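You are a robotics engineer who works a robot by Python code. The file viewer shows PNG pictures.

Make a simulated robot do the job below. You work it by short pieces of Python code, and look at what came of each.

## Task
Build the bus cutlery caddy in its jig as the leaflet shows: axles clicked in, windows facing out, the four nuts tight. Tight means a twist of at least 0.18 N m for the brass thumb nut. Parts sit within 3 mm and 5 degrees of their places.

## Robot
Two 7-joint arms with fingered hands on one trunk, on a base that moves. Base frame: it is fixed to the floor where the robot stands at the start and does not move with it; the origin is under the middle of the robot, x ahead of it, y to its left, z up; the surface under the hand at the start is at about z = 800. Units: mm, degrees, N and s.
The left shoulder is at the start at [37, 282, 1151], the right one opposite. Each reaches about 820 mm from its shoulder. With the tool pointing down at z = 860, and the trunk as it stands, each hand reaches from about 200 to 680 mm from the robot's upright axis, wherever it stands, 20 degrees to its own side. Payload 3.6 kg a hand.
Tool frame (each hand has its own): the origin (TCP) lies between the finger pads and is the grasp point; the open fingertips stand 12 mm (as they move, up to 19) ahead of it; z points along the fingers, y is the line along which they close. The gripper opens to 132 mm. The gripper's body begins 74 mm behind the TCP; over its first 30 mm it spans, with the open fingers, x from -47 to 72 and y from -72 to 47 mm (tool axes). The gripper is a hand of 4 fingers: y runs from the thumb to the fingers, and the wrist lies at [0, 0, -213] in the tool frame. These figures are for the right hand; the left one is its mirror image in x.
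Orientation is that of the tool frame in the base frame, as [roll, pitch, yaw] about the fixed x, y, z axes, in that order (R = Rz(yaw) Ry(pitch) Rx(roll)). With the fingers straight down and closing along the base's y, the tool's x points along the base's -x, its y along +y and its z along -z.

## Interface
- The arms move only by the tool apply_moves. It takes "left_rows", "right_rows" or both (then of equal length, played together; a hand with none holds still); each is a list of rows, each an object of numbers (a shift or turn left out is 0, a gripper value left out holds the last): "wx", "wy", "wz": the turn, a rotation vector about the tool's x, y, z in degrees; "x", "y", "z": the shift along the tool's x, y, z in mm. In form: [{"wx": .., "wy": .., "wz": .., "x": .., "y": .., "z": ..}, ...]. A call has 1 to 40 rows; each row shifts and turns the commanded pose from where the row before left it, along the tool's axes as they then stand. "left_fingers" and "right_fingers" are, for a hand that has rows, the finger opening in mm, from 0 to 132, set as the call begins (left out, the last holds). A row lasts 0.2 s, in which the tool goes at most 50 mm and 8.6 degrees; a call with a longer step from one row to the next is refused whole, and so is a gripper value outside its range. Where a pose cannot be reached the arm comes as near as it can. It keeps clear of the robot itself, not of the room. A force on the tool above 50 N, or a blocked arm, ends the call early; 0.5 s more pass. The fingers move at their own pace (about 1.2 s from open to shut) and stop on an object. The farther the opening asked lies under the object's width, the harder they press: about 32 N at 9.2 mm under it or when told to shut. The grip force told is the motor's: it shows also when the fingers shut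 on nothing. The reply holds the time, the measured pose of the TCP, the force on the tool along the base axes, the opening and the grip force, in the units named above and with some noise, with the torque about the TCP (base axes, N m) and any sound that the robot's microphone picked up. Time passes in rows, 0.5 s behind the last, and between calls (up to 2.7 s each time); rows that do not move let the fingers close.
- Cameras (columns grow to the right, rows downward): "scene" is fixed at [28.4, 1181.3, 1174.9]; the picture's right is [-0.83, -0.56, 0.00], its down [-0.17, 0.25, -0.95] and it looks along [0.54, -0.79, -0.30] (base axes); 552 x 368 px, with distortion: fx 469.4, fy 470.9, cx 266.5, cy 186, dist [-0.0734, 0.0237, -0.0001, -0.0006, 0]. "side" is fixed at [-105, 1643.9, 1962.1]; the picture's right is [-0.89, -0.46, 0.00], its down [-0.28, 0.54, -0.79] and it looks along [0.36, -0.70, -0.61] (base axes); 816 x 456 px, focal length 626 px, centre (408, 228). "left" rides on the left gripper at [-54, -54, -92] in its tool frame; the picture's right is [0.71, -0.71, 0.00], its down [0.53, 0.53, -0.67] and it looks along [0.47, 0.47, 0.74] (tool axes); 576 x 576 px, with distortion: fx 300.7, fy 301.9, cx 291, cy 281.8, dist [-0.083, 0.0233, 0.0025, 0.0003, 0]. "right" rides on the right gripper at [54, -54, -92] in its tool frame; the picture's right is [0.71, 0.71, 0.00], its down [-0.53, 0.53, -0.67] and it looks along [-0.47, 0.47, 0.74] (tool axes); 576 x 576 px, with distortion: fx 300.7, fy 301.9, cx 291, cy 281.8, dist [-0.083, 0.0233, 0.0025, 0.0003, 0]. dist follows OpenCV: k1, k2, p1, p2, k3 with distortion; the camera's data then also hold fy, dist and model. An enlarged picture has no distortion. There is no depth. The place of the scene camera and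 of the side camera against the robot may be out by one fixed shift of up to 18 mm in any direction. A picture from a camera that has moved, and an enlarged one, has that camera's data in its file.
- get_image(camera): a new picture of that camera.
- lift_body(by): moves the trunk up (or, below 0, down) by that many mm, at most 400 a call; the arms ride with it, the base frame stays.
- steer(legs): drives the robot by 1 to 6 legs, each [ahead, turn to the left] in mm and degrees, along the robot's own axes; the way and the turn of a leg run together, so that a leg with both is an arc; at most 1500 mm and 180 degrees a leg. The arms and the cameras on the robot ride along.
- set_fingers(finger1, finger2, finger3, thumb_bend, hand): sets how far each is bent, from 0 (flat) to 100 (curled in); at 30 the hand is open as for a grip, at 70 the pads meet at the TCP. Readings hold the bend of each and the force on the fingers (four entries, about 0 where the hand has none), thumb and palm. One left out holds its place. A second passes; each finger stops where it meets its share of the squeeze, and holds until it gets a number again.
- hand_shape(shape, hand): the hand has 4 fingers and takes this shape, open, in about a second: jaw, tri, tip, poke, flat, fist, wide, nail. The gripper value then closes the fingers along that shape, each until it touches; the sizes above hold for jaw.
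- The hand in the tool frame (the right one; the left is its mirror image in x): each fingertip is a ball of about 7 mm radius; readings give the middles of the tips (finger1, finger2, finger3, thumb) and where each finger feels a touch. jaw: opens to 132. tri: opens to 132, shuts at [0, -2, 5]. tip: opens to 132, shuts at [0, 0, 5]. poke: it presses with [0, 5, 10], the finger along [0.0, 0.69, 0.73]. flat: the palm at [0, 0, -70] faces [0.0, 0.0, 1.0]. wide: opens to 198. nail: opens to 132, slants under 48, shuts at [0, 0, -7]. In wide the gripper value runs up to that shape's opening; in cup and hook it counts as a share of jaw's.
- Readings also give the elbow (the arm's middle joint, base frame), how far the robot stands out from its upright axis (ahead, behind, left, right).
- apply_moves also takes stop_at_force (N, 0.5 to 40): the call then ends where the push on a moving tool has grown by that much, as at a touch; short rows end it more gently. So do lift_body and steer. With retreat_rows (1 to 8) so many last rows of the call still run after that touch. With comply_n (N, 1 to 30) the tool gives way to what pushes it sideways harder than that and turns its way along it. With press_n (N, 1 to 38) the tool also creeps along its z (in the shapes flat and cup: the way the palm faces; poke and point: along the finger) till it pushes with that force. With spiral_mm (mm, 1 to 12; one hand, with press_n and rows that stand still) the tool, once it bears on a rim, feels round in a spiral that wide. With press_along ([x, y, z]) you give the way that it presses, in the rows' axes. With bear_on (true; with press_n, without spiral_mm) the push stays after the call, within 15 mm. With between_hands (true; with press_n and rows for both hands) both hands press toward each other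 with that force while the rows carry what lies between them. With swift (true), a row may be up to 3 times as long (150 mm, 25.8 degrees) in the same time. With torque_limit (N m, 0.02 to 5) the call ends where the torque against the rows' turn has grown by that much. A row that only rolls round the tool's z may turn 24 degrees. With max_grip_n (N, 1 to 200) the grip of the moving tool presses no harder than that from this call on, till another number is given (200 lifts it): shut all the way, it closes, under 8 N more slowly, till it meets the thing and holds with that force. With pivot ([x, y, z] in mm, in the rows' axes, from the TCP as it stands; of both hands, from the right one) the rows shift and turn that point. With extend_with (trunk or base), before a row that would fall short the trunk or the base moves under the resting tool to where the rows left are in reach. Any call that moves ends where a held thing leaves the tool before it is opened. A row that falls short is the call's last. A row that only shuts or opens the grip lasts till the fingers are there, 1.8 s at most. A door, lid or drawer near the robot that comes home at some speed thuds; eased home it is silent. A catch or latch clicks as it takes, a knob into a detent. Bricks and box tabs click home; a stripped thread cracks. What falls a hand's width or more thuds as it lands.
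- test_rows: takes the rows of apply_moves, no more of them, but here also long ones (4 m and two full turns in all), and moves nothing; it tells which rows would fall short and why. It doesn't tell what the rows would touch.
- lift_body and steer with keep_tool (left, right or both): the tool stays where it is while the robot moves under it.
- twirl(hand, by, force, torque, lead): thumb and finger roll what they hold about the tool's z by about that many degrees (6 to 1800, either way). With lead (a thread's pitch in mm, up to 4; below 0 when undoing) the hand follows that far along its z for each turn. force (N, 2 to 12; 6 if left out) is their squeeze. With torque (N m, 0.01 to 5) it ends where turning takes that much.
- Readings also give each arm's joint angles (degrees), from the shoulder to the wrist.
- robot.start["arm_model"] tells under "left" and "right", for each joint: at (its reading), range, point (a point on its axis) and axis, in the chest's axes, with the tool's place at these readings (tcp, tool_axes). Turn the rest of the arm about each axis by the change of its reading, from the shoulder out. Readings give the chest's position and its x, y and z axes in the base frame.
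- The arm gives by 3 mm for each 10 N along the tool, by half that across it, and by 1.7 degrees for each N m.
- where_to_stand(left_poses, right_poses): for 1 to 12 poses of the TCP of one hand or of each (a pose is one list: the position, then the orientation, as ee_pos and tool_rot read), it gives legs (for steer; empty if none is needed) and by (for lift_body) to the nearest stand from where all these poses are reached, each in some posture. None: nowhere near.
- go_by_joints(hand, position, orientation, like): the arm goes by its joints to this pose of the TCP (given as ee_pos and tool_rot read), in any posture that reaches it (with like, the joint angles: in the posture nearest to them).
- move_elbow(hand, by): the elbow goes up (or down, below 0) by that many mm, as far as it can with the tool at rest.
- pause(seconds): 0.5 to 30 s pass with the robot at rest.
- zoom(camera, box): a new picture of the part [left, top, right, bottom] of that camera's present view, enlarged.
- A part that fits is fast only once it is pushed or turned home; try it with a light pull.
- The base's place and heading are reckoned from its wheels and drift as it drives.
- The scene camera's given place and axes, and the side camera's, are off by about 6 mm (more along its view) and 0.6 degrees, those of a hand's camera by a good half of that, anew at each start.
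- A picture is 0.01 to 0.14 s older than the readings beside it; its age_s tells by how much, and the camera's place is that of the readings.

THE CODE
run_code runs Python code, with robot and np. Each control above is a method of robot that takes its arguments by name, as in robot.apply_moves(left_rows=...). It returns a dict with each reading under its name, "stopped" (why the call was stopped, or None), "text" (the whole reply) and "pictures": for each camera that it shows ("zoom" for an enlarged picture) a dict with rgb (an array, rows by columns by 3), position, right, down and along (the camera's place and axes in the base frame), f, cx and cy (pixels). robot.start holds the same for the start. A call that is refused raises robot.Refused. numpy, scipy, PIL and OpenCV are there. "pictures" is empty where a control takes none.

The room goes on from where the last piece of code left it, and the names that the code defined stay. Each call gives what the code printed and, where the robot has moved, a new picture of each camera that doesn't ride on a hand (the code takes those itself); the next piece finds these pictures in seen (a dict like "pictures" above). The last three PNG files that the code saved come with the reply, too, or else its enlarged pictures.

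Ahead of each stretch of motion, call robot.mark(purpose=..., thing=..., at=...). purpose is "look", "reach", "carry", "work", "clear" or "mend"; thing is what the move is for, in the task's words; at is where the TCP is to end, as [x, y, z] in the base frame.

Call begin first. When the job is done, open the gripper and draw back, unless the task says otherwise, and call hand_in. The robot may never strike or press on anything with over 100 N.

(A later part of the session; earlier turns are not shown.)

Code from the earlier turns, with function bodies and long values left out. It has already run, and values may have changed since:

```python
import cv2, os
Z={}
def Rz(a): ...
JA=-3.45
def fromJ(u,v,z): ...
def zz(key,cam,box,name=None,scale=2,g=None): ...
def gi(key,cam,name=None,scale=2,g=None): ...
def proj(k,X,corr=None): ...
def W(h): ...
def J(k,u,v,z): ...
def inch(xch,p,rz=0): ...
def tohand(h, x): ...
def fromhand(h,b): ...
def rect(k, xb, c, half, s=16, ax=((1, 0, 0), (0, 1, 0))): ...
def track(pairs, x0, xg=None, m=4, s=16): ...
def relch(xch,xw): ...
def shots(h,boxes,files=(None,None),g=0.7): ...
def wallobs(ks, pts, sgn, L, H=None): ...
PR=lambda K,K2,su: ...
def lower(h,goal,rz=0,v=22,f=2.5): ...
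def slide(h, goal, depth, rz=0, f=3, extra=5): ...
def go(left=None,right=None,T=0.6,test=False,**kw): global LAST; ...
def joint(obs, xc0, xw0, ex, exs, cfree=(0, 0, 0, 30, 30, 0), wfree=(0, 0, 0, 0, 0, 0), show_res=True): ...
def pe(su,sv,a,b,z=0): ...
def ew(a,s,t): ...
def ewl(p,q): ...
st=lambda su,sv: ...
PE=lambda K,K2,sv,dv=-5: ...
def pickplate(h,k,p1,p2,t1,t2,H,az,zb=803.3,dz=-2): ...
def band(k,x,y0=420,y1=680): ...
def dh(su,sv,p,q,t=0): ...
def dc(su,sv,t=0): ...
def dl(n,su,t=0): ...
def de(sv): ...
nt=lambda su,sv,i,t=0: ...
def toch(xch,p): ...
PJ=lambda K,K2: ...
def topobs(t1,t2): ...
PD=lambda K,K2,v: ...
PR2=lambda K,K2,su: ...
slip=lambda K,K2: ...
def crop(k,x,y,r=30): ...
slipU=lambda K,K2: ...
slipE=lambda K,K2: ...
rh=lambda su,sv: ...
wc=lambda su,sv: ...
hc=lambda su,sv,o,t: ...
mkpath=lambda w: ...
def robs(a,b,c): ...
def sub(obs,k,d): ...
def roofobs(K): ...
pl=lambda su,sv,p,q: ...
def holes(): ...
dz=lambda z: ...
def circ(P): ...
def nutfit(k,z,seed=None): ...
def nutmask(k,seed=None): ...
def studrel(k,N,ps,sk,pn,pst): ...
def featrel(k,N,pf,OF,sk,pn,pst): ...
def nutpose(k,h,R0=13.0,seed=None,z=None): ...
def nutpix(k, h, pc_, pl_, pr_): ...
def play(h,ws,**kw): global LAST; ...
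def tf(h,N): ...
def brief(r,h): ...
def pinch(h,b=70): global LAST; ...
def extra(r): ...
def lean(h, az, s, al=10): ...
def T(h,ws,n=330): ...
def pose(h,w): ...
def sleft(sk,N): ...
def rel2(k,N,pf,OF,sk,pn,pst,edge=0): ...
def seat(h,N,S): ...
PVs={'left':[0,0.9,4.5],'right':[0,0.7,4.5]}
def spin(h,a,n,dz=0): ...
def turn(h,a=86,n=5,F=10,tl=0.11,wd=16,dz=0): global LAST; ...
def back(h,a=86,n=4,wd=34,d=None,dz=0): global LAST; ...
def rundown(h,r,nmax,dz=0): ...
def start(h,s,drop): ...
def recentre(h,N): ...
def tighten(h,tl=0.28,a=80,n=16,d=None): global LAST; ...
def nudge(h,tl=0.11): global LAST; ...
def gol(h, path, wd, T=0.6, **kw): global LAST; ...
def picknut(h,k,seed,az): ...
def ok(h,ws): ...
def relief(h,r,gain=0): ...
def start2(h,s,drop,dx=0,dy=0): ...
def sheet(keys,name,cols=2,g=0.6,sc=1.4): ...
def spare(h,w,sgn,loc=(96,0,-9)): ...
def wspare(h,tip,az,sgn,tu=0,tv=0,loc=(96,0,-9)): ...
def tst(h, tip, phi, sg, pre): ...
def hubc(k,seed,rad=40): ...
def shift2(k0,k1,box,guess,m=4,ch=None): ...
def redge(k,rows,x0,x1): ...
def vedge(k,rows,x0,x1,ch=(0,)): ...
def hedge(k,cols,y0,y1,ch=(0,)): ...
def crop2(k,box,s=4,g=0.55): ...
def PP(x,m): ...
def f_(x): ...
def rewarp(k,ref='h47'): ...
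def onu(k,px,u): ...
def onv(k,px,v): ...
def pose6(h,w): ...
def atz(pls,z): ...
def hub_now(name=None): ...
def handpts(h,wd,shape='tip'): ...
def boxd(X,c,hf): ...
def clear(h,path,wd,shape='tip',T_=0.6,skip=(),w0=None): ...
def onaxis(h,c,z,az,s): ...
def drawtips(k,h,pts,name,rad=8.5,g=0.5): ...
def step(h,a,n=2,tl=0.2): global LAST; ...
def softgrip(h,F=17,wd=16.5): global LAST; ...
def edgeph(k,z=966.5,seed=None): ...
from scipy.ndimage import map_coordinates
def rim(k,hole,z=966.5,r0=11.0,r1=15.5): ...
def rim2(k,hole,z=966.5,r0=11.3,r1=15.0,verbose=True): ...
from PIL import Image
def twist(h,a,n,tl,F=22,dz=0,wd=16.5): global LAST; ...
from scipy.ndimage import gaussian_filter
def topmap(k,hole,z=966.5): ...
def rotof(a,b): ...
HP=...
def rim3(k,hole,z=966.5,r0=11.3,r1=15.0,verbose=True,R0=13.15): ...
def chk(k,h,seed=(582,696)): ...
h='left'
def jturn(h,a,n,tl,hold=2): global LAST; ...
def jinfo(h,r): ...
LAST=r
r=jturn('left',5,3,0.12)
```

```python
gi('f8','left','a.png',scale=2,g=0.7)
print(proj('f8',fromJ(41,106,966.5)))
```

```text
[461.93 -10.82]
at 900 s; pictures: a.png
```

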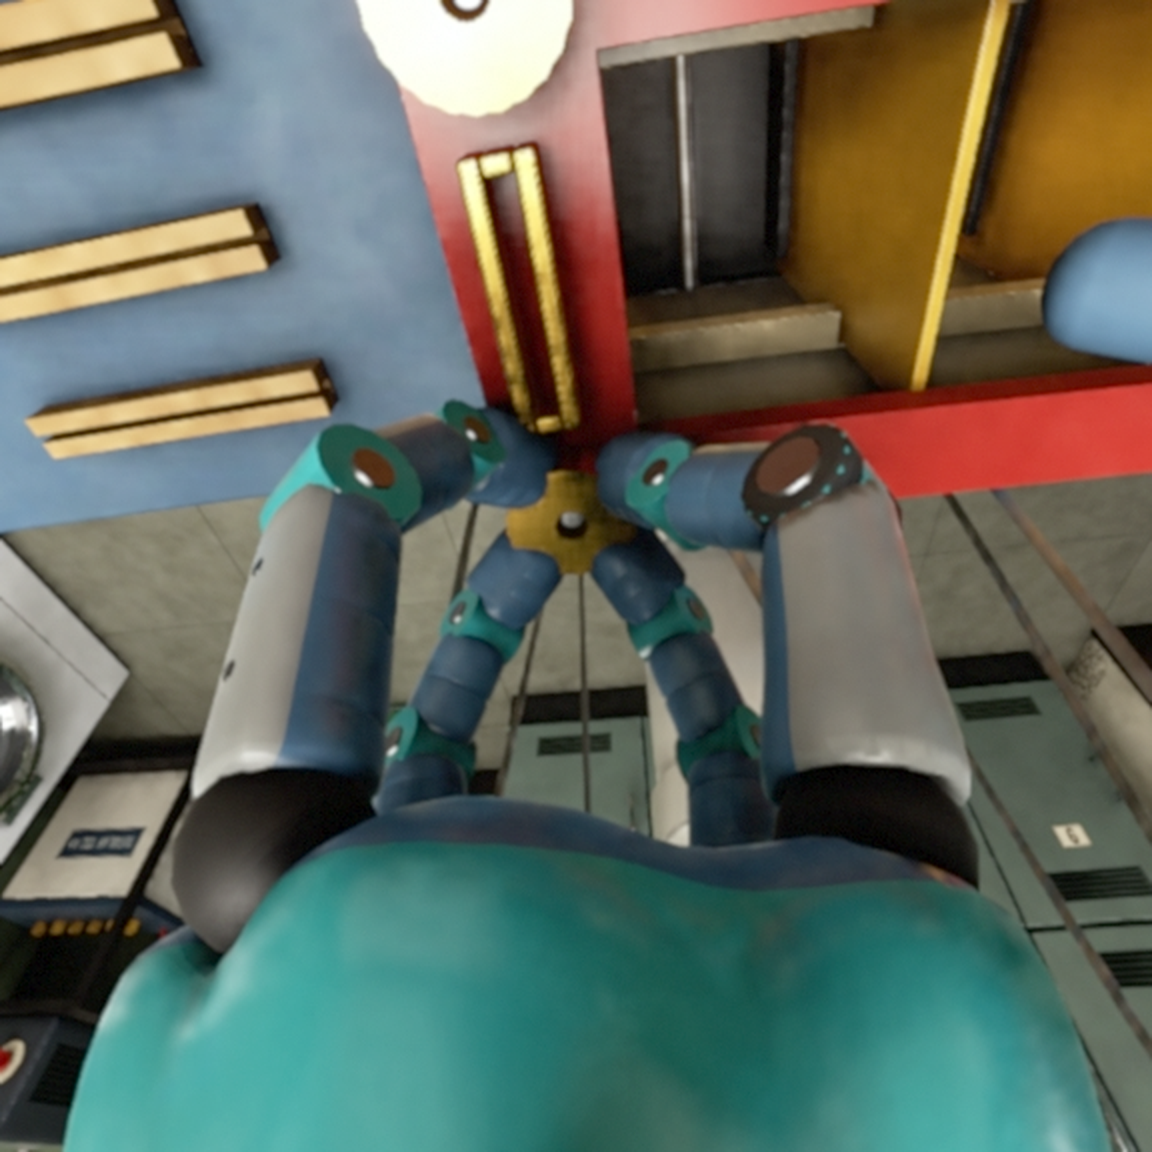

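```python
zz('f9','left',[168,0,298,130])
def rimg(k,c,z=966.5,r0=10.8,r1=15.5,ch=lambda im:im[...,1],mind=25):
    im=Z[k]['rgb'].astype(float); s2=ch(im); c=np.array([c[0],c[1],z]); A=np.radians(np.arange(0,360,1.)); rs=np.arange(r0,r1,0.02); sc=Z[k]['scale']; H_,W_=s2.shape
    for it in range(4):
        p0=proj(k,np.array([fromJ(c[0]+rs[0]*np.cos(a),c[1]+rs[0]*np.sin(a),z) for a in A])); p1=proj(k,np.array([fromJ(c[0]+rs[-1]*np.cos(a),c[1]+rs[-1]*np.sin(a),z) for a in A]))
        out=[]; t=np.linspace(0,1,len(rs))[:,None]
        for a,b in zip(p0,p1):
            p=(a*(1-t)+b*t+0.5)/sc-0.5
            if p.min()<1 or p[:,0].max()>W_-2 or p[:,1].max()>H_-2: out.append(np.nan); continue
            v=map_coordinates(s2,[p[:,1],p[:,0]],order=1); hi=v[:25].mean(); lo=v[-25:].mean()
            if hi-lo<mind: out.append(np.nan); continue
            out.append(rs[0]+0.02*np.sum(v>(hi+lo)/2))
        rr=np.array(out); g=np.isfinite(rr); X=np.c_[np.ones(360),np.cos(A),np.sin(A)]
        for _ in range(8):
            b=np.linalg.lstsq(X[g],rr[g],rcond=None)[0]; e=rr-X@b; g=np.isfinite(rr)&(np.abs(np.nan_to_num(e,nan=9))<max(0.28,1.3*np.nanstd(e[g])))
        c=c+np.array([b[1],b[2],0])
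    zc=(e[g]*np.exp(24j*A[g])).mean(); print(k,g.sum(),'amp %.3f phase %.1f'%(abs(zc),np.degrees(np.angle(zc))/24),c.round(2),b.round(2))
c=J('f8',466,2,966.5); print(c); rimg('f9',c)
# bus heading from the holder's long edges
for k,(a,b) in {'f7':((2*221,2*165),(2*187,2*10))}.items(): 
    d=J(k,*b,962)-J(k,*a,962); print(np.degrees(np.arctan2(d[1],d[0])))
```

```text
[ 39.79 105.82 966.5 ]
f9 169 amp 0.064 phase -6.7 [ 41.22 105.75 966.5 ] [13.06  0.   -0.  ]
0.39391989301934716
at 900 s; pictures: 1561_zoom.png
```

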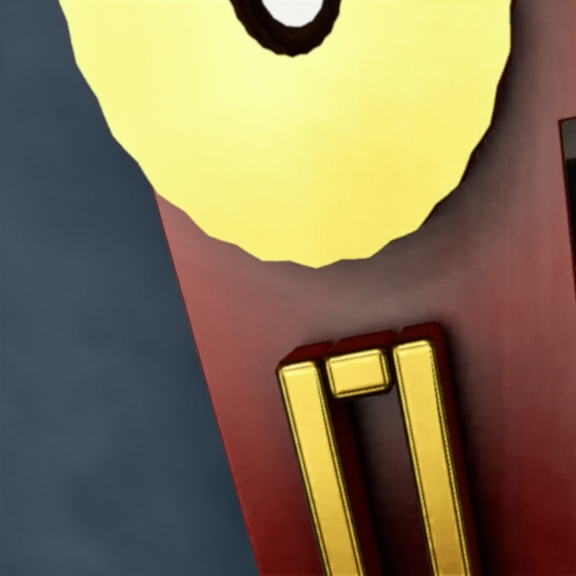

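```python
def edgedir(k,a,b,z,ch=lambda im:im[...,0]-im[...,2],w=7):
    im=Z[k]['rgb'].astype(float); s=gaussian_filter(ch(im),0.8); a=np.array(a,float); b=np.array(b,float); d=(b-a)/np.linalg.norm(b-a); n=np.array([-d[1],d[0]]); P=[]
    for t in np.linspace(0,1,40):
        q=a+(b-a)*t; ss=np.arange(-w,w,0.1); p=q+ss[:,None]*n; v=map_coordinates(s,[p[:,1],p[:,0]],order=1); gr=np.abs(np.gradient(gaussian_filter(v,5))); i=np.argmax(gr)
        P.append(J(k,*(p[i]*2+0.5),z)[:2])
    P=np.array(P); m=P.mean(0); u_,s_,vt=np.linalg.svd(P-m); ang=np.degrees(np.arctan2(vt[0,1],vt[0,0])); print(k,'edge at',m.round(2),'dir %.2f'%((ang+45)%90-45),'rms %.3f'%(s_[1]/np.sqrt(40)))
edgedir('c12',(119,72),(183,270),953.5)
edgedir('c11',(137,70),(176,250),953.5)
edgedir('c5',(146,66),(176,240),953.5)
edgedir('f9',(160,210),(254,560),953.5)
edgedir('f7',(104,5),(134,130),953.5)
edgedir('f5',(146,5),(159,115),953.5)
edgedir('f1',(197,50),(204,160),953.5)
edgedir('d2',(192,10),(202,250),953.5)
edgedir('d6',(48,8),(195,285),953.5)
edgedir('ni',(8,175),(175,305),953.5)
edgedir('nh',(8,203),(150,297),953.5)
```

```text
c12 edge at [56.65 84.66] dir -0.56 rms 0.015
c11 edge at [56.15 82.58] dir -0.53 rms 0.014
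c5 edge at [56.79 83.34] dir -0.32 rms 0.015
f9 edge at [ 21.49 119.56] dir 0.54 rms 0.007
f7 edge at [ -9.32 119.26] dir 0.66 rms 0.014
f5 edge at [-10.66 119.18] dir 0.80 rms 0.065
f1 edge at [-33.39 119.16] dir 0.81 rms 0.013
d2 edge at [-16.05 121.35] dir -0.61 rms 0.016
d6 edge at [-13.05 119.99] dir -0.50 rms 0.015
ni edge at [-12.51 113.01] dir -12.90 rms 0.636
nh edge at [-14.31 119.52] dir -0.51 rms 0.021
at 900 s; pictures: none, as the robot has not moved
```

```python
rows=[{'z':-0.7},{'x':-1.5,'y':0.2},{}]+[{'wz':-17/3}]*3
r=robot.apply_moves(left_rows=rows,left_fingers=31,pivot=[0,0.9,4.5]); LAST=r; brief(r,h); jinfo(h,r)
chk('g1','left',(580,692));
```

```text
t 901.9 F [-0.4 -0.1  0.2] Mz -0.02 w 31.5 g 0.1 spare [-22.    5.2  22.2   5.5] yaw -129.5 z 968.3 []
   M [0.04, 0.0, -0.02] meanF None ff [0.1, 0.1, 0.0, 0.0, 0.0, 0.1] tip r [22.  21.8 22.2 21.6] z [5.2 5.1 5.5 4.5]
g1 211 amp 0.058 phase 3.2 centre px [586.7 689.3] top in tool [0.13 1.03 1.76] J [-43.  105.9 966.8]
   W [-42.11 105.4  968.51   9.13   0.09   0.04]
at 902 s; pictures: scene, side, 1564_zoom.png
```

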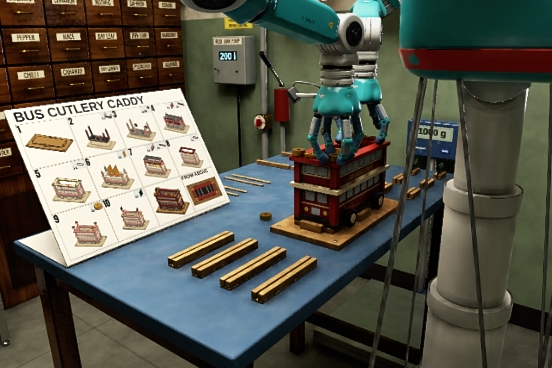

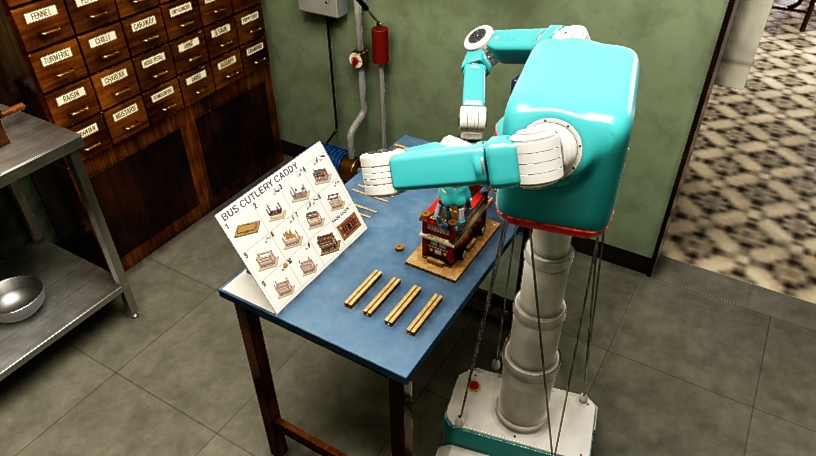

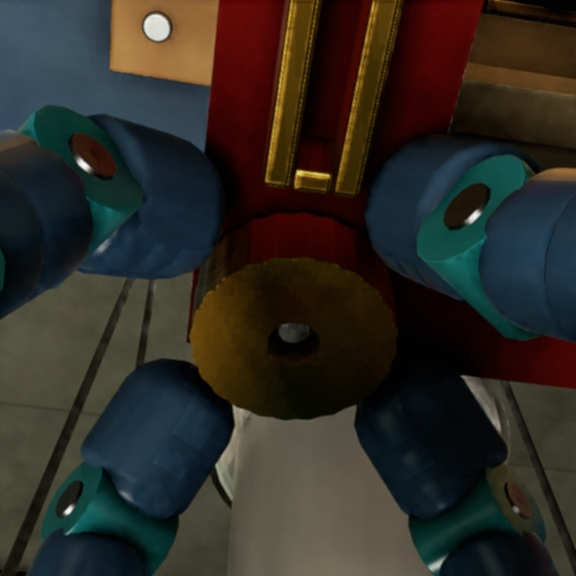

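```python
def rect(k,hole,z=966.5,n=300,R=14.5):
    im=Z[k]['rgb'].astype(float); c=J(k,*hole,z); g=np.linspace(R,-R,n); U,V=np.meshgrid(g,g,indexing='ij')
    X=np.stack([c[0]+U,c[1]+V,np.full_like(U,z)],-1).reshape(-1,3); Xb=(Rz(JA)@X.T).T+fromJ(0,0,0); p=(proj(k,Xb)-0.5)/2
    ch=[map_coordinates(im[...,i],[p[:,1],p[:,0]],order=1).reshape(n,n) for i in range(3)]
    L=np.log(ch[0]+ch[1]+10); rr=np.hypot(U,V); m=((rr<12.5)&(rr>4)&(ch[0]>1.8*ch[2])&(ch[1]>1.3*ch[2])).astype(float); m=cv2.erode(m,np.ones((7,7)))
    f=lambda s:gaussian_filter(L*m,s)/np.maximum(gaussian_filter(m,s),1e-3)
    hp=(f(2.5)-f(22))*m
    return hp,m
HP.update({'c1':(596.2,693.1),'d1':(589.4,626.3),'e1':(582.3,691.3),'f1':(586.7,411.9),'f3':(583.3,638.4),'f4':(578.5,690.3),'f5':(573.2,688.4),'f6':(566.3,689.3),'f7':(562,681.8),'g1':(586.7,689.3)})
ks=['c1','c3','c4','c5','c6','c7','c8','c9','c10','c11','c12','d1','d2','d4','d5','d6','e1','f1','f4','g1']
S_=Image.new('L',(1500,1200))
RC={}
for i,k in enumerate(ks):
    hp,m=rect(k,HP[k]); RC[k]=(hp,m); S_.paste(Image.fromarray(np.clip(128+hp*2200,0,255).astype(np.uint8)),((i%5)*300,(i//5)*300))
S_.save('cmp.png')
```

```text
at 902 s; pictures: cmp.png
```

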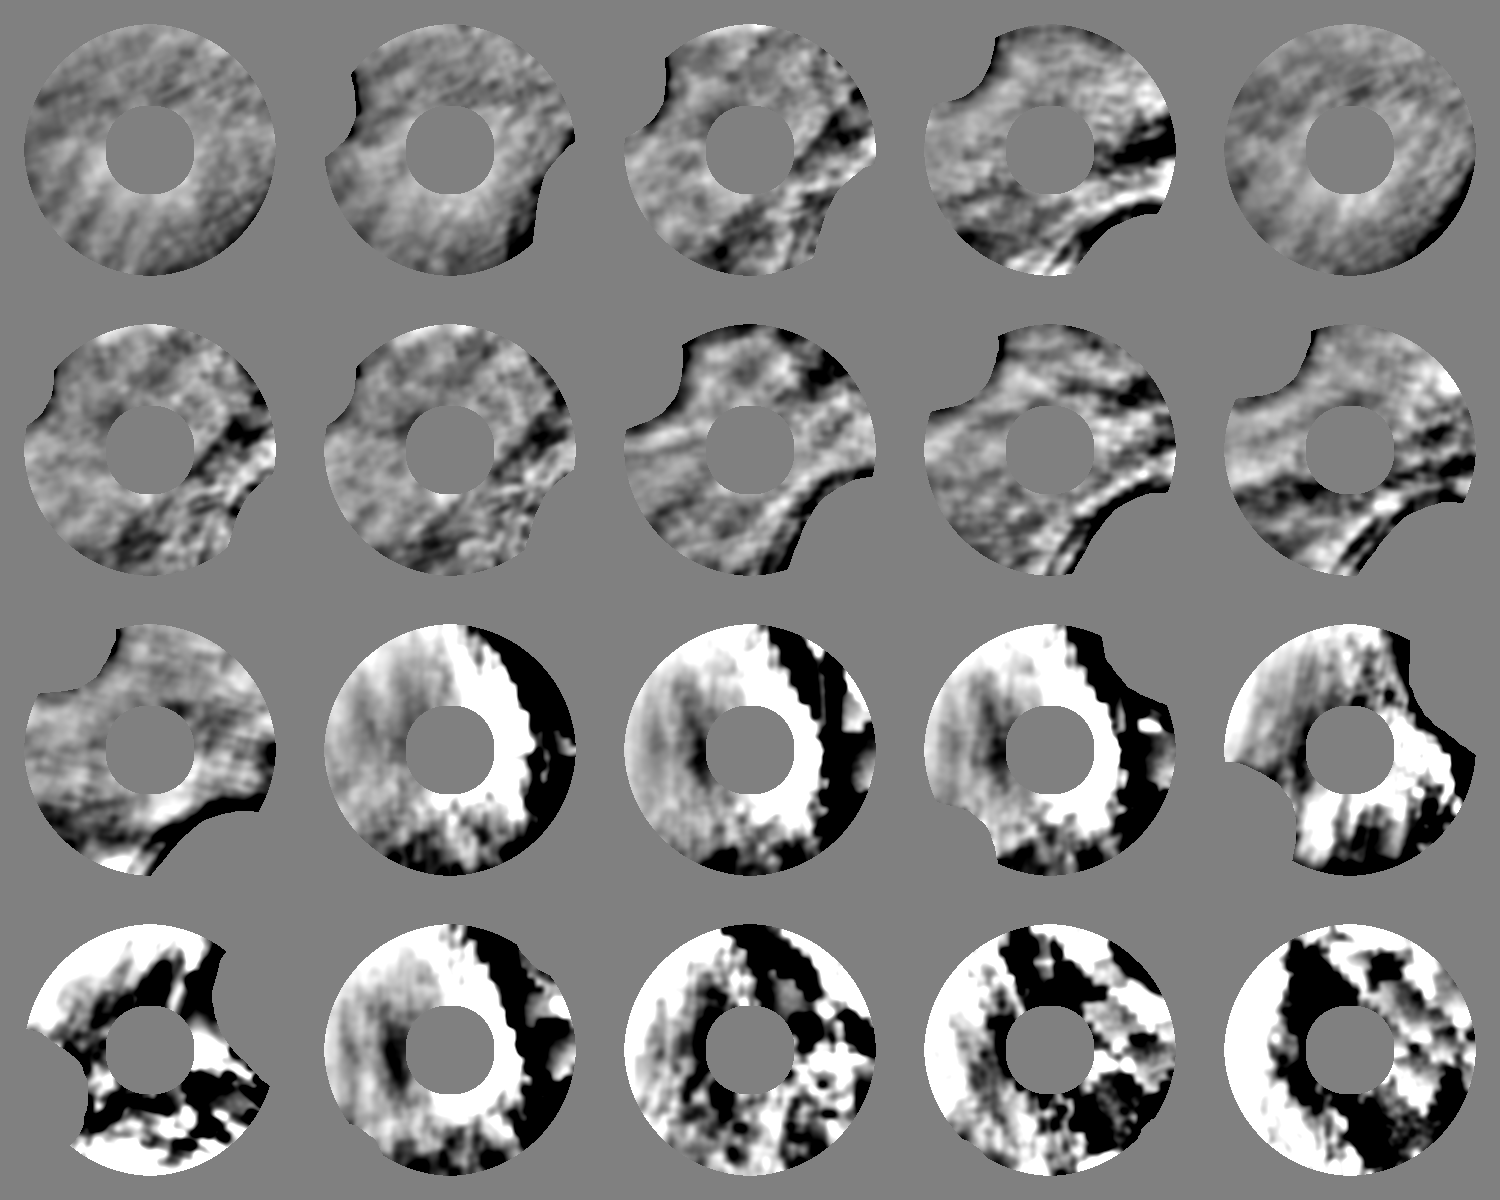

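```python
r=robot.apply_moves(left_rows=[{},{'z':0.4}],left_fingers=22.5,max_grip_n=14); LAST=r; brief(r,h); jinfo(h,r); print(r.get('left_touch'))
chk('g2','left',(586,692))
r=robot.apply_moves(left_rows=[{'z':0.3},{},{}],left_fingers=18.5,max_grip_n=15); LAST=r; brief(r,h); jinfo(h,r); print(r.get('left_touch'))
chk('g3','left',(586,695));
```

```text
t 903.0 F [-0.5  0.3 -0.3] Mz 0.12 w 28.3 g 13.7 spare [-16.9   2.7  15.4   3.6] yaw -129.5 z 967.7 []
   M [0.0, 0.03, 0.12] meanF None ff [10.5, 9.5, 10.3, 0.0, 9.6, 0.0] tip r [16.9 16.9 15.4 16.6] z [2.7 2.9 3.6 2.7]
[[-13.2, -1.3, 2.8], [-1.4, 12.0, 2.9], [12.0, 1.3, 2.7], [2.1, -13.1, 3.6]]
g2 113 amp 0.062 phase 2.7 centre px [587.5 689.4] top in tool [-0.2   0.62  1.09] J [-42.4 105.6 967.1]
   W [-42.05 105.1  968.16   9.18   0.08  -0.13]
t 904.2 F [-0.6 -0.2 -0.1] Mz 0.1 w 28.6 g 15.4 spare [-16.9   2.7  15.4   3.6] yaw -129.5 z 967.6 []
   M [-0.02, -0.02, 0.1] meanF [-0.68, 0.2, 0.23] ff [11.3, 10.1, 11.3, 0.0, 10.0, 0.1] tip r [16.9 16.9 15.4 16.6] z [2.7 2.9 3.6 2.7]
[[-13.0, -1.1, 2.7], [-0.8, 11.7, 3.0], [11.5, 0.5, 2.3], [0.7, -12.7, 3.3]]
g3 124 amp 0.064 phase 2.8 centre px [586.5 689.7] top in tool [-0.25  0.66  1.03] J [-42.4 105.7 967.1]
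   W [-42.05 105.07 968.17   9.22   0.09  -0.14]
at 904 s; pictures: scene, side, 1568_zoom.png, 1571_zoom.png
```

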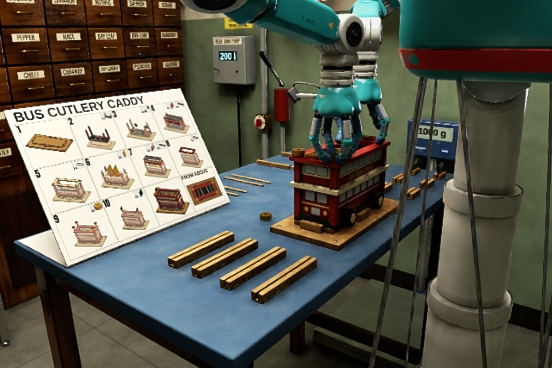

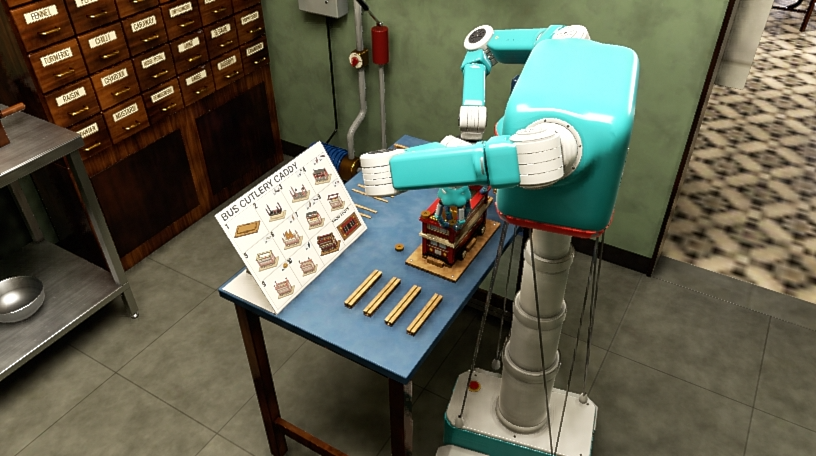

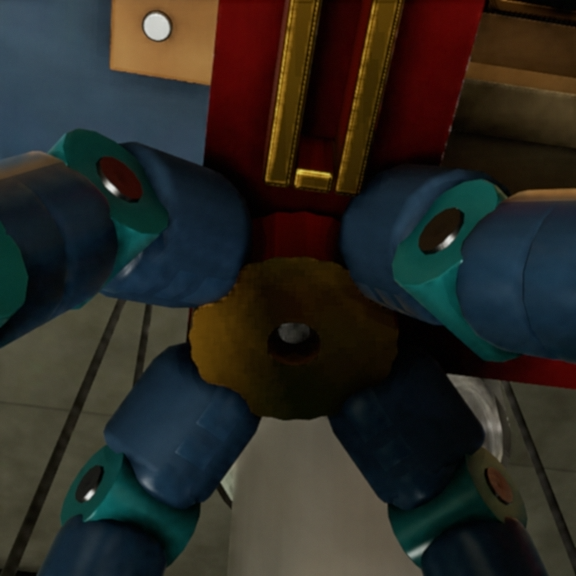

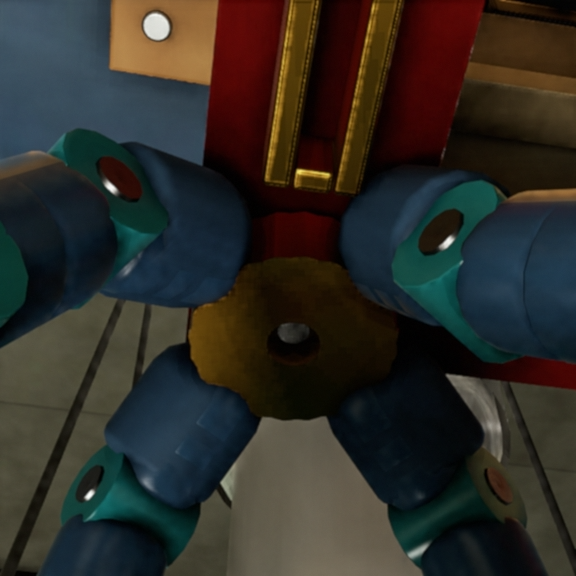

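```python
r=jturn('left',3,1,0.2); print(r['left_touch'])
chk('g4','left',(586,692));
```

```text
t 904.9 F [-1.9  1.   0.1] Mz 0.18 w 29.0 g 15.2 spare [-16.9   2.7  15.4   3.6] yaw -132.2 z 967.6 []
   M [0.02, 0.0, 0.18] meanF [-1.45, 0.55, 0.02] ff [12.9, 10.7, 11.3, 0.1, 10.5, 0.0] tip r [16.9 16.9 15.4 17.6] z [2.7 2.9 3.6 2.9]
[[-13.4, -1.1, 3.7], [-0.9, 11.7, 2.9], [12.2, -0.1, 2.6], [-0.2, -14.0, 4.1]]
g4 129 amp 0.058 phase 3.1 centre px [588.5 685.8] top in tool [-0.28  0.44  1.19] J [-41.  104.9 967. ]
   W [-40.78 104.39 968.19   6.56   0.17  -0.06]
at 905 s; pictures: scene, side, 1575_zoom.png
```

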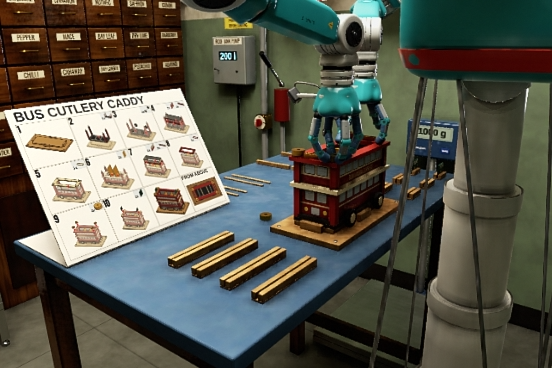

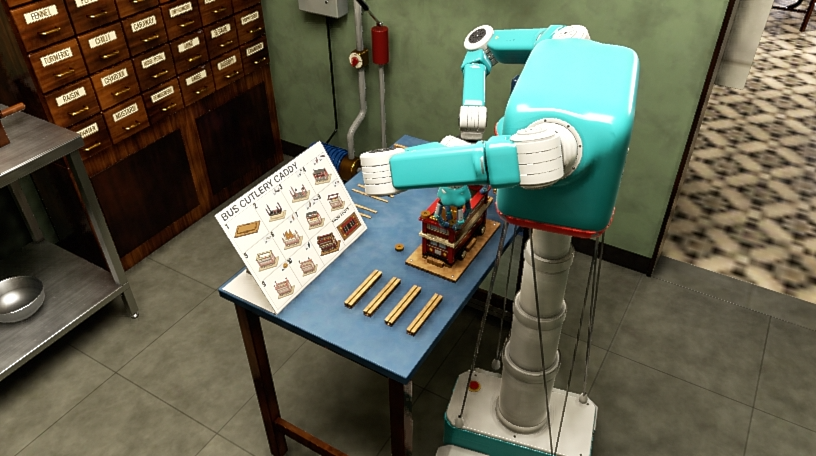

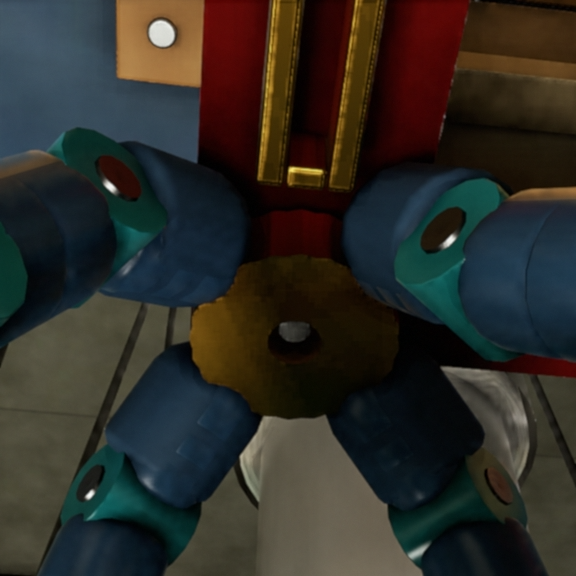

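```python
r=robot.apply_moves(left_rows=[{},{'wz':2.0},{},{}],max_grip_n=20,torque_limit=0.15,pivot=PVs[h]); LAST=r; brief(r,h); jinfo(h,r); print(r['left_touch'])
chk('g5','left',(586,690));
```

```text
t 905.8 F [-2.   1.4  0.3] Mz 0.19 w 29.1 g 19.6 spare [-16.9   2.7  15.4   3.6] yaw -134.1 z 967.6 []
   M [-0.01, -0.04, 0.19] meanF [-1.0, 1.05, 0.18] ff [18.7, 14.2, 13.1, 0.1, 15.9, 0.1] tip r [16.9 14.8 15.4 17.6] z [2.7 2.4 3.6 2.9]
[[-14.3, -1.2, 3.2], [-1.1, 11.7, 3.1], [11.8, -0.6, 1.7], [-0.9, -13.6, 3.5]]
g5 129 amp 0.044 phase 2.1 centre px [587.7 678.8] top in tool [-0.74  0.05  1.14] J [-41.7 105.7 965.7]
   W [-42.11 105.11 966.83   4.7    0.12  -0.14]
at 906 s; pictures: scene, side, 1579_zoom.png
```

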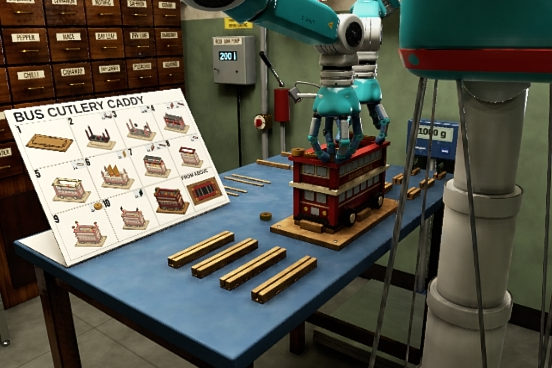

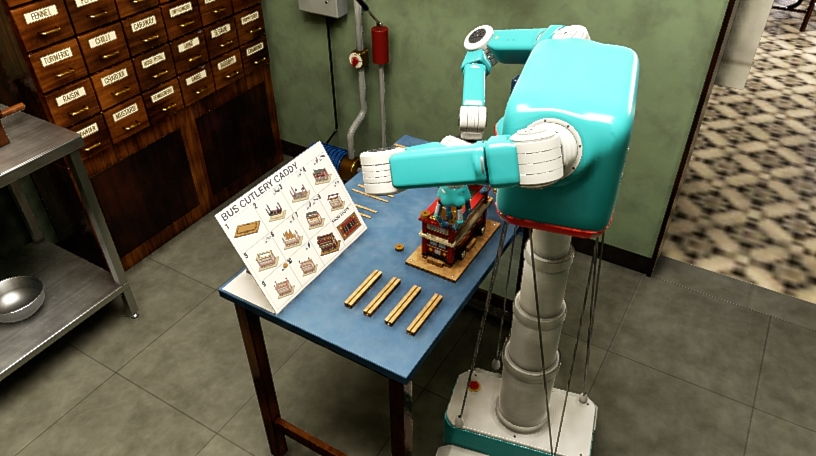

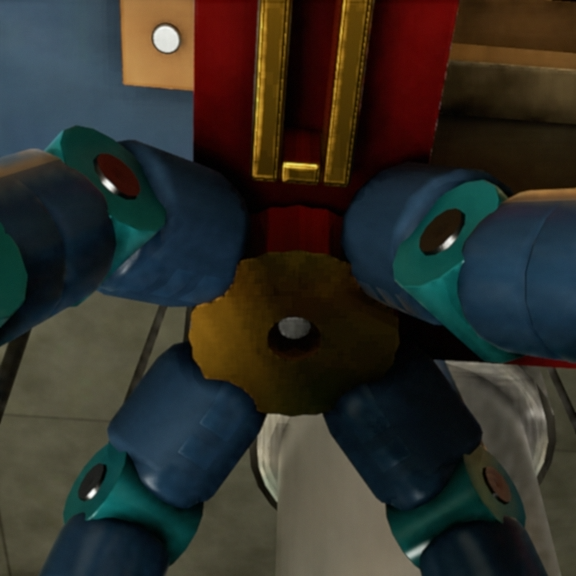

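```python
r=robot.apply_moves(left_rows=[{'x':-0.3,'y':-0.4,'z':0.3},{'wz':1.5},{},{}],max_grip_n=24,torque_limit=0.15,pivot=PVs[h]); LAST=r; brief(r,h); jinfo(h,r); print(r['left_touch'])
chk('g6','left',(586,690));
```

```text
t 907.1 F [-3.   1.6 -0.1] Mz 0.17 w 28.6 g 24.6 spare [-18.2   2.5  14.5   2.7] yaw -135.8 z 967.5 []
   M [0.03, -0.03, 0.17] meanF [-2.38, 1.75, 0.01] ff [24.1, 17.6, 15.3, 0.1, 20.2, 0.0] tip r [18.2 14.5 14.5 17.6] z [2.5 3.2 2.7 2.9]
[[-13.8, -0.8, 2.3], [-1.2, 11.5, 4.1], [10.0, -2.1, 2.8], [-1.3, -15.1, 2.3]]
g6 119 amp 0.047 phase 2.0 centre px [590.2 672.7] top in tool [-1.35 -0.8   0.44] J [-39.6 106.2 966. ]
   W [-41.14 105.72 966.43   2.91  -0.28   0.38]
at 907 s; pictures: scene, side, 1583_zoom.png
```

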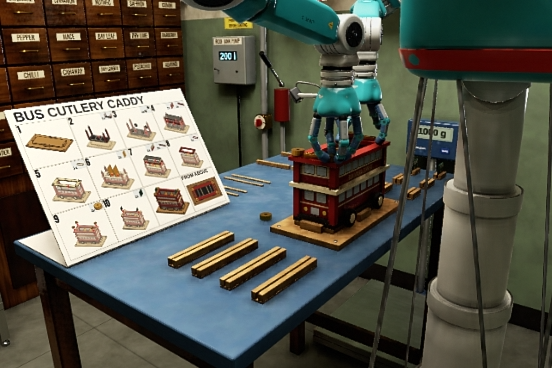

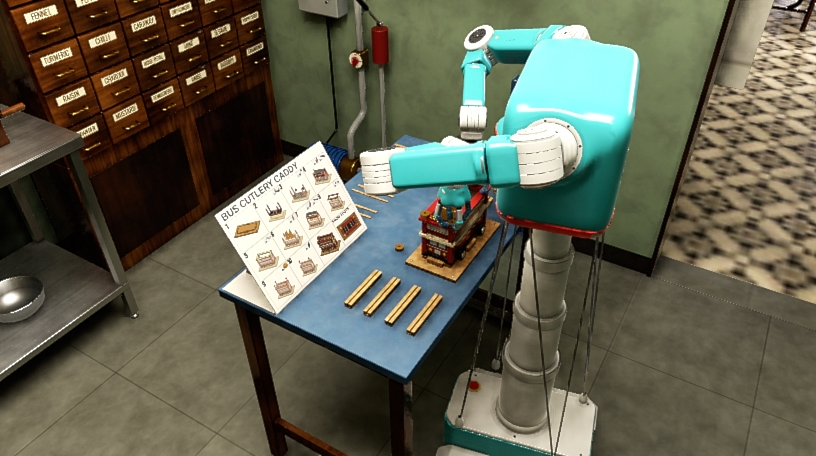

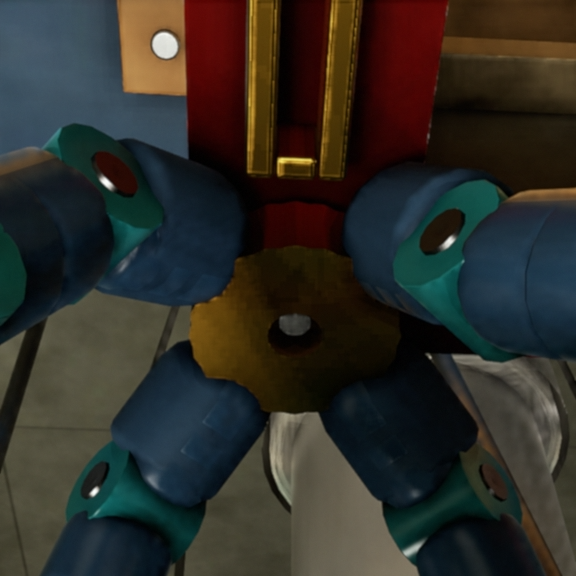

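```python
gi('h0','right'); p=proj('h0',fromJ(41,-106,966.5))/2; print(p)
x0=int(np.clip(p[0]-75,0,426)); y0=int(np.clip(p[1]-75,0,426))
zz('h1','right',[x0,y0,x0+150,y0+150])
rimg('h1',(41,-106))
rim3('n1h',(576,686)); rim3('n1g',(572,686))
edgedir('n1h',(880-576,590-576),(810-576,745-576),953.5)
edgedir('n1h',(1150-576,918-576),(995-576,857-576),953.5)
```

```text
[264.9  129.01]
h1 360 amp 0.063 phase -2.1 [  42.74 -106.96  966.5 ] [13.2 -0.  -0. ]
n1h 269 amp 0.058 phase -6.1 centre px [578.9 695.3] top in tool [0.52 1.35 1.37] J [  41.4 -106.5  966.2]
n1g 267 amp 0.056 phase -0.1 centre px [573.5 695. ] top in tool [0.27 1.12 1.42] J [  40.5 -106.5  965.5]
n1h edge at [  16.27 -120.  ] dir -0.98 rms 0.015
n1h edge at [ 32.19 -75.99] dir -0.85 rms 0.098
at 907 s; pictures: 1586_zoom.png
```

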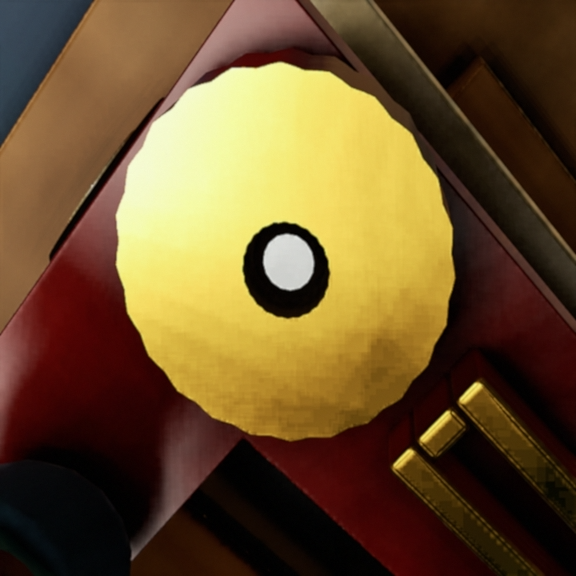

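```python
edgedir('h1',(55,250),(135,135),953.5,ch=lambda im:im[...,1]); edgedir('h1',(480,225),(570,325),953.5,ch=lambda im:im[...,1]); edgedir('h1',(260,450),(380,565),953.5,ch=lambda im:im[...,0])
edgedir('g6',(189,10),(189,130),953.5)
wl=W('left'); wr=W('right'); print(wl,wr)
PL=[((None,None,wl[2]+0.7),1.2),((None,None,992),50),((-20,200,1005,0,0,0),110),((0,300,1005,0,0,0),110)]
PR=[((None,None,969.5),0.4),((None,None,1000),50),((127,60,1000,315,0,0),120),((127,103,960,315,0,0),120),((127,103,850,315,0,0),110)]
clear('right',PR,42); clear('left',PL,33,'jaw')
print(go(left=PL,right=PR,test=2))
```

```text
h1 edge at [ 57.13 -96.97] dir -3.55 rms 0.171
h1 edge at [  25.85 -119.2 ] dir 0.59 rms 0.089
h1 edge at [ 24.16 -89.89] dir 0.07 rms 0.029
g6 edge at [-11.64 120.08] dir -1.23 rms 0.122
[-41.14 105.72 966.43   2.91  -0.28   0.38] [ -1.26 -70.94 969.15 315.25   0.14   0.01]
{'body': (1.6, 0.04), 'deck': (10.1, 0.96), 'roof': (0.6, 0.04), 'topF': (10.1, 0.81), 'topR': (12.4, 0.0)}
{'body': (-0.9, 0.0), 'roof': (-2.0, 0.04), 'topF': (-8.4, 0.26)}
26 rows
every row is in reach
[[ -41.1  105.7  966.4    2.9   -0.3    0.4]
 [ -41.1  105.7  966.5    2.9   -0.3    0.4]
 [ -41.1  105.7  966.5    2.9   -0.3    0.4]
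 [ -41.1  105.7  966.6    2.9   -0.3    0.4]
 [ -41.1  105.7  966.7    2.9   -0.3    0.4]
 [ -41.1  105.7  967.3    2.9   -0.3    0.4]
 [ -41.1  105.7  969.2    2.9   -0.3    0.4]
 [ -41.1  105.7  972.5    2.9   -0.3    0.4]
 [ -41.1  105.7  977.3    2.9   -0.3    0.4]
 [ -40.8  107.4  982.9    2.9   -0.3    0.4]
 [ -39.7  112.2  988.     2.7   -0.3    0.4]
 [ -37.9  120.   992.1    2.5   -0.2    0.3]
 [ -35.5  130.9  995.2    2.1   -0.2    0.3]
 [ -32.4  144.7  997.4    1.7   -0.2    0.2]
 [ -29.2  159.   999.3    1.3   -0.1    0.2]
 [ -26.   173.3 1001.3    0.8   -0.1    0.1]
 [ -22.9  187.6 1002.8    0.5   -0.     0.1]
 [ -19.8  202.  1004.     0.2   -0.     0. ]
 [ -16.8  216.4 1004.7    0.1   -0.     0. ]
 [ -13.8  230.9 1005.     0.    -0.     0. ]
 [ -10.9  245.4 1005.     0.     0.     0. ]
 [  -8.   259.9 1005.     0.     0.     0. ]
 [  -5.2  273.9 1005.     0.     0.     0. ]
 [  -3.   285.1 1005.     0.     0.     0. ]
 [  -1.4  293.2 1005.     0.     0.     0. ]
 [  -0.4  298.1 1005.     0.     0.     0. ]
 [   0.   300.  1005.     0.     0.     0. ]]
[[  -1.3  -70.9  969.1  315.2    0.1    0. ]
 [  -1.3  -70.9  969.2  315.2    0.1    0. ]
 [  -1.3  -70.9  969.2  315.2    0.1    0. ]
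 [  -1.3  -70.9  969.3  315.2    0.1    0. ]
 [  -1.3  -70.9  969.3  315.2    0.1    0. ]
 [  -1.3  -70.9  969.9  315.2    0.1    0. ]
 [  -1.3  -70.9  973.2  315.2    0.1    0. ]
 [  -1.3  -70.9  979.6  315.2    0.1    0. ]
 [  -0.7  -70.4  988.5  315.2    0.1    0. ]
 [   4.2  -65.4  995.4  315.2    0.1    0. ]
 [  14.4  -55.   999.2  315.2    0.1    0. ]
 [  29.5  -39.5 1000.   315.2    0.1    0. ]
 [  46.   -22.7 1000.   315.2    0.1    0. ]
 [  62.5   -5.8 1000.   315.1    0.1    0. ]
 [  79.1   11.1 1000.   315.1    0.1    0. ]
 [  95.6   27.9 1000.   315.1    0.     0. ]
 [ 110.9   44.8  998.8  315.     0.     0. ]
 [ 121.2   61.8  992.8  315.     0.     0. ]
 [ 126.4   78.9  981.7  315.     0.     0. ]
 [ 127.    92.4  965.   315.     0.     0. ]
 [ 127.   100.4  946.   315.     0.     0. ]
 [ 127.   103.   925.2  315.     0.     0. ]
 [ 127.   103.   903.5  315.     0.     0. ]
 [ 127.   103.   882.   315.     0.     0. ]
 [ 127.   103.   864.5  315.     0.     0. ]
 [ 127.   103.   853.8  315.     0.     0. ]
 [ 127.   103.   850.   315.     0.     0. ]]
True
at 907 s; pictures: scene, side
```

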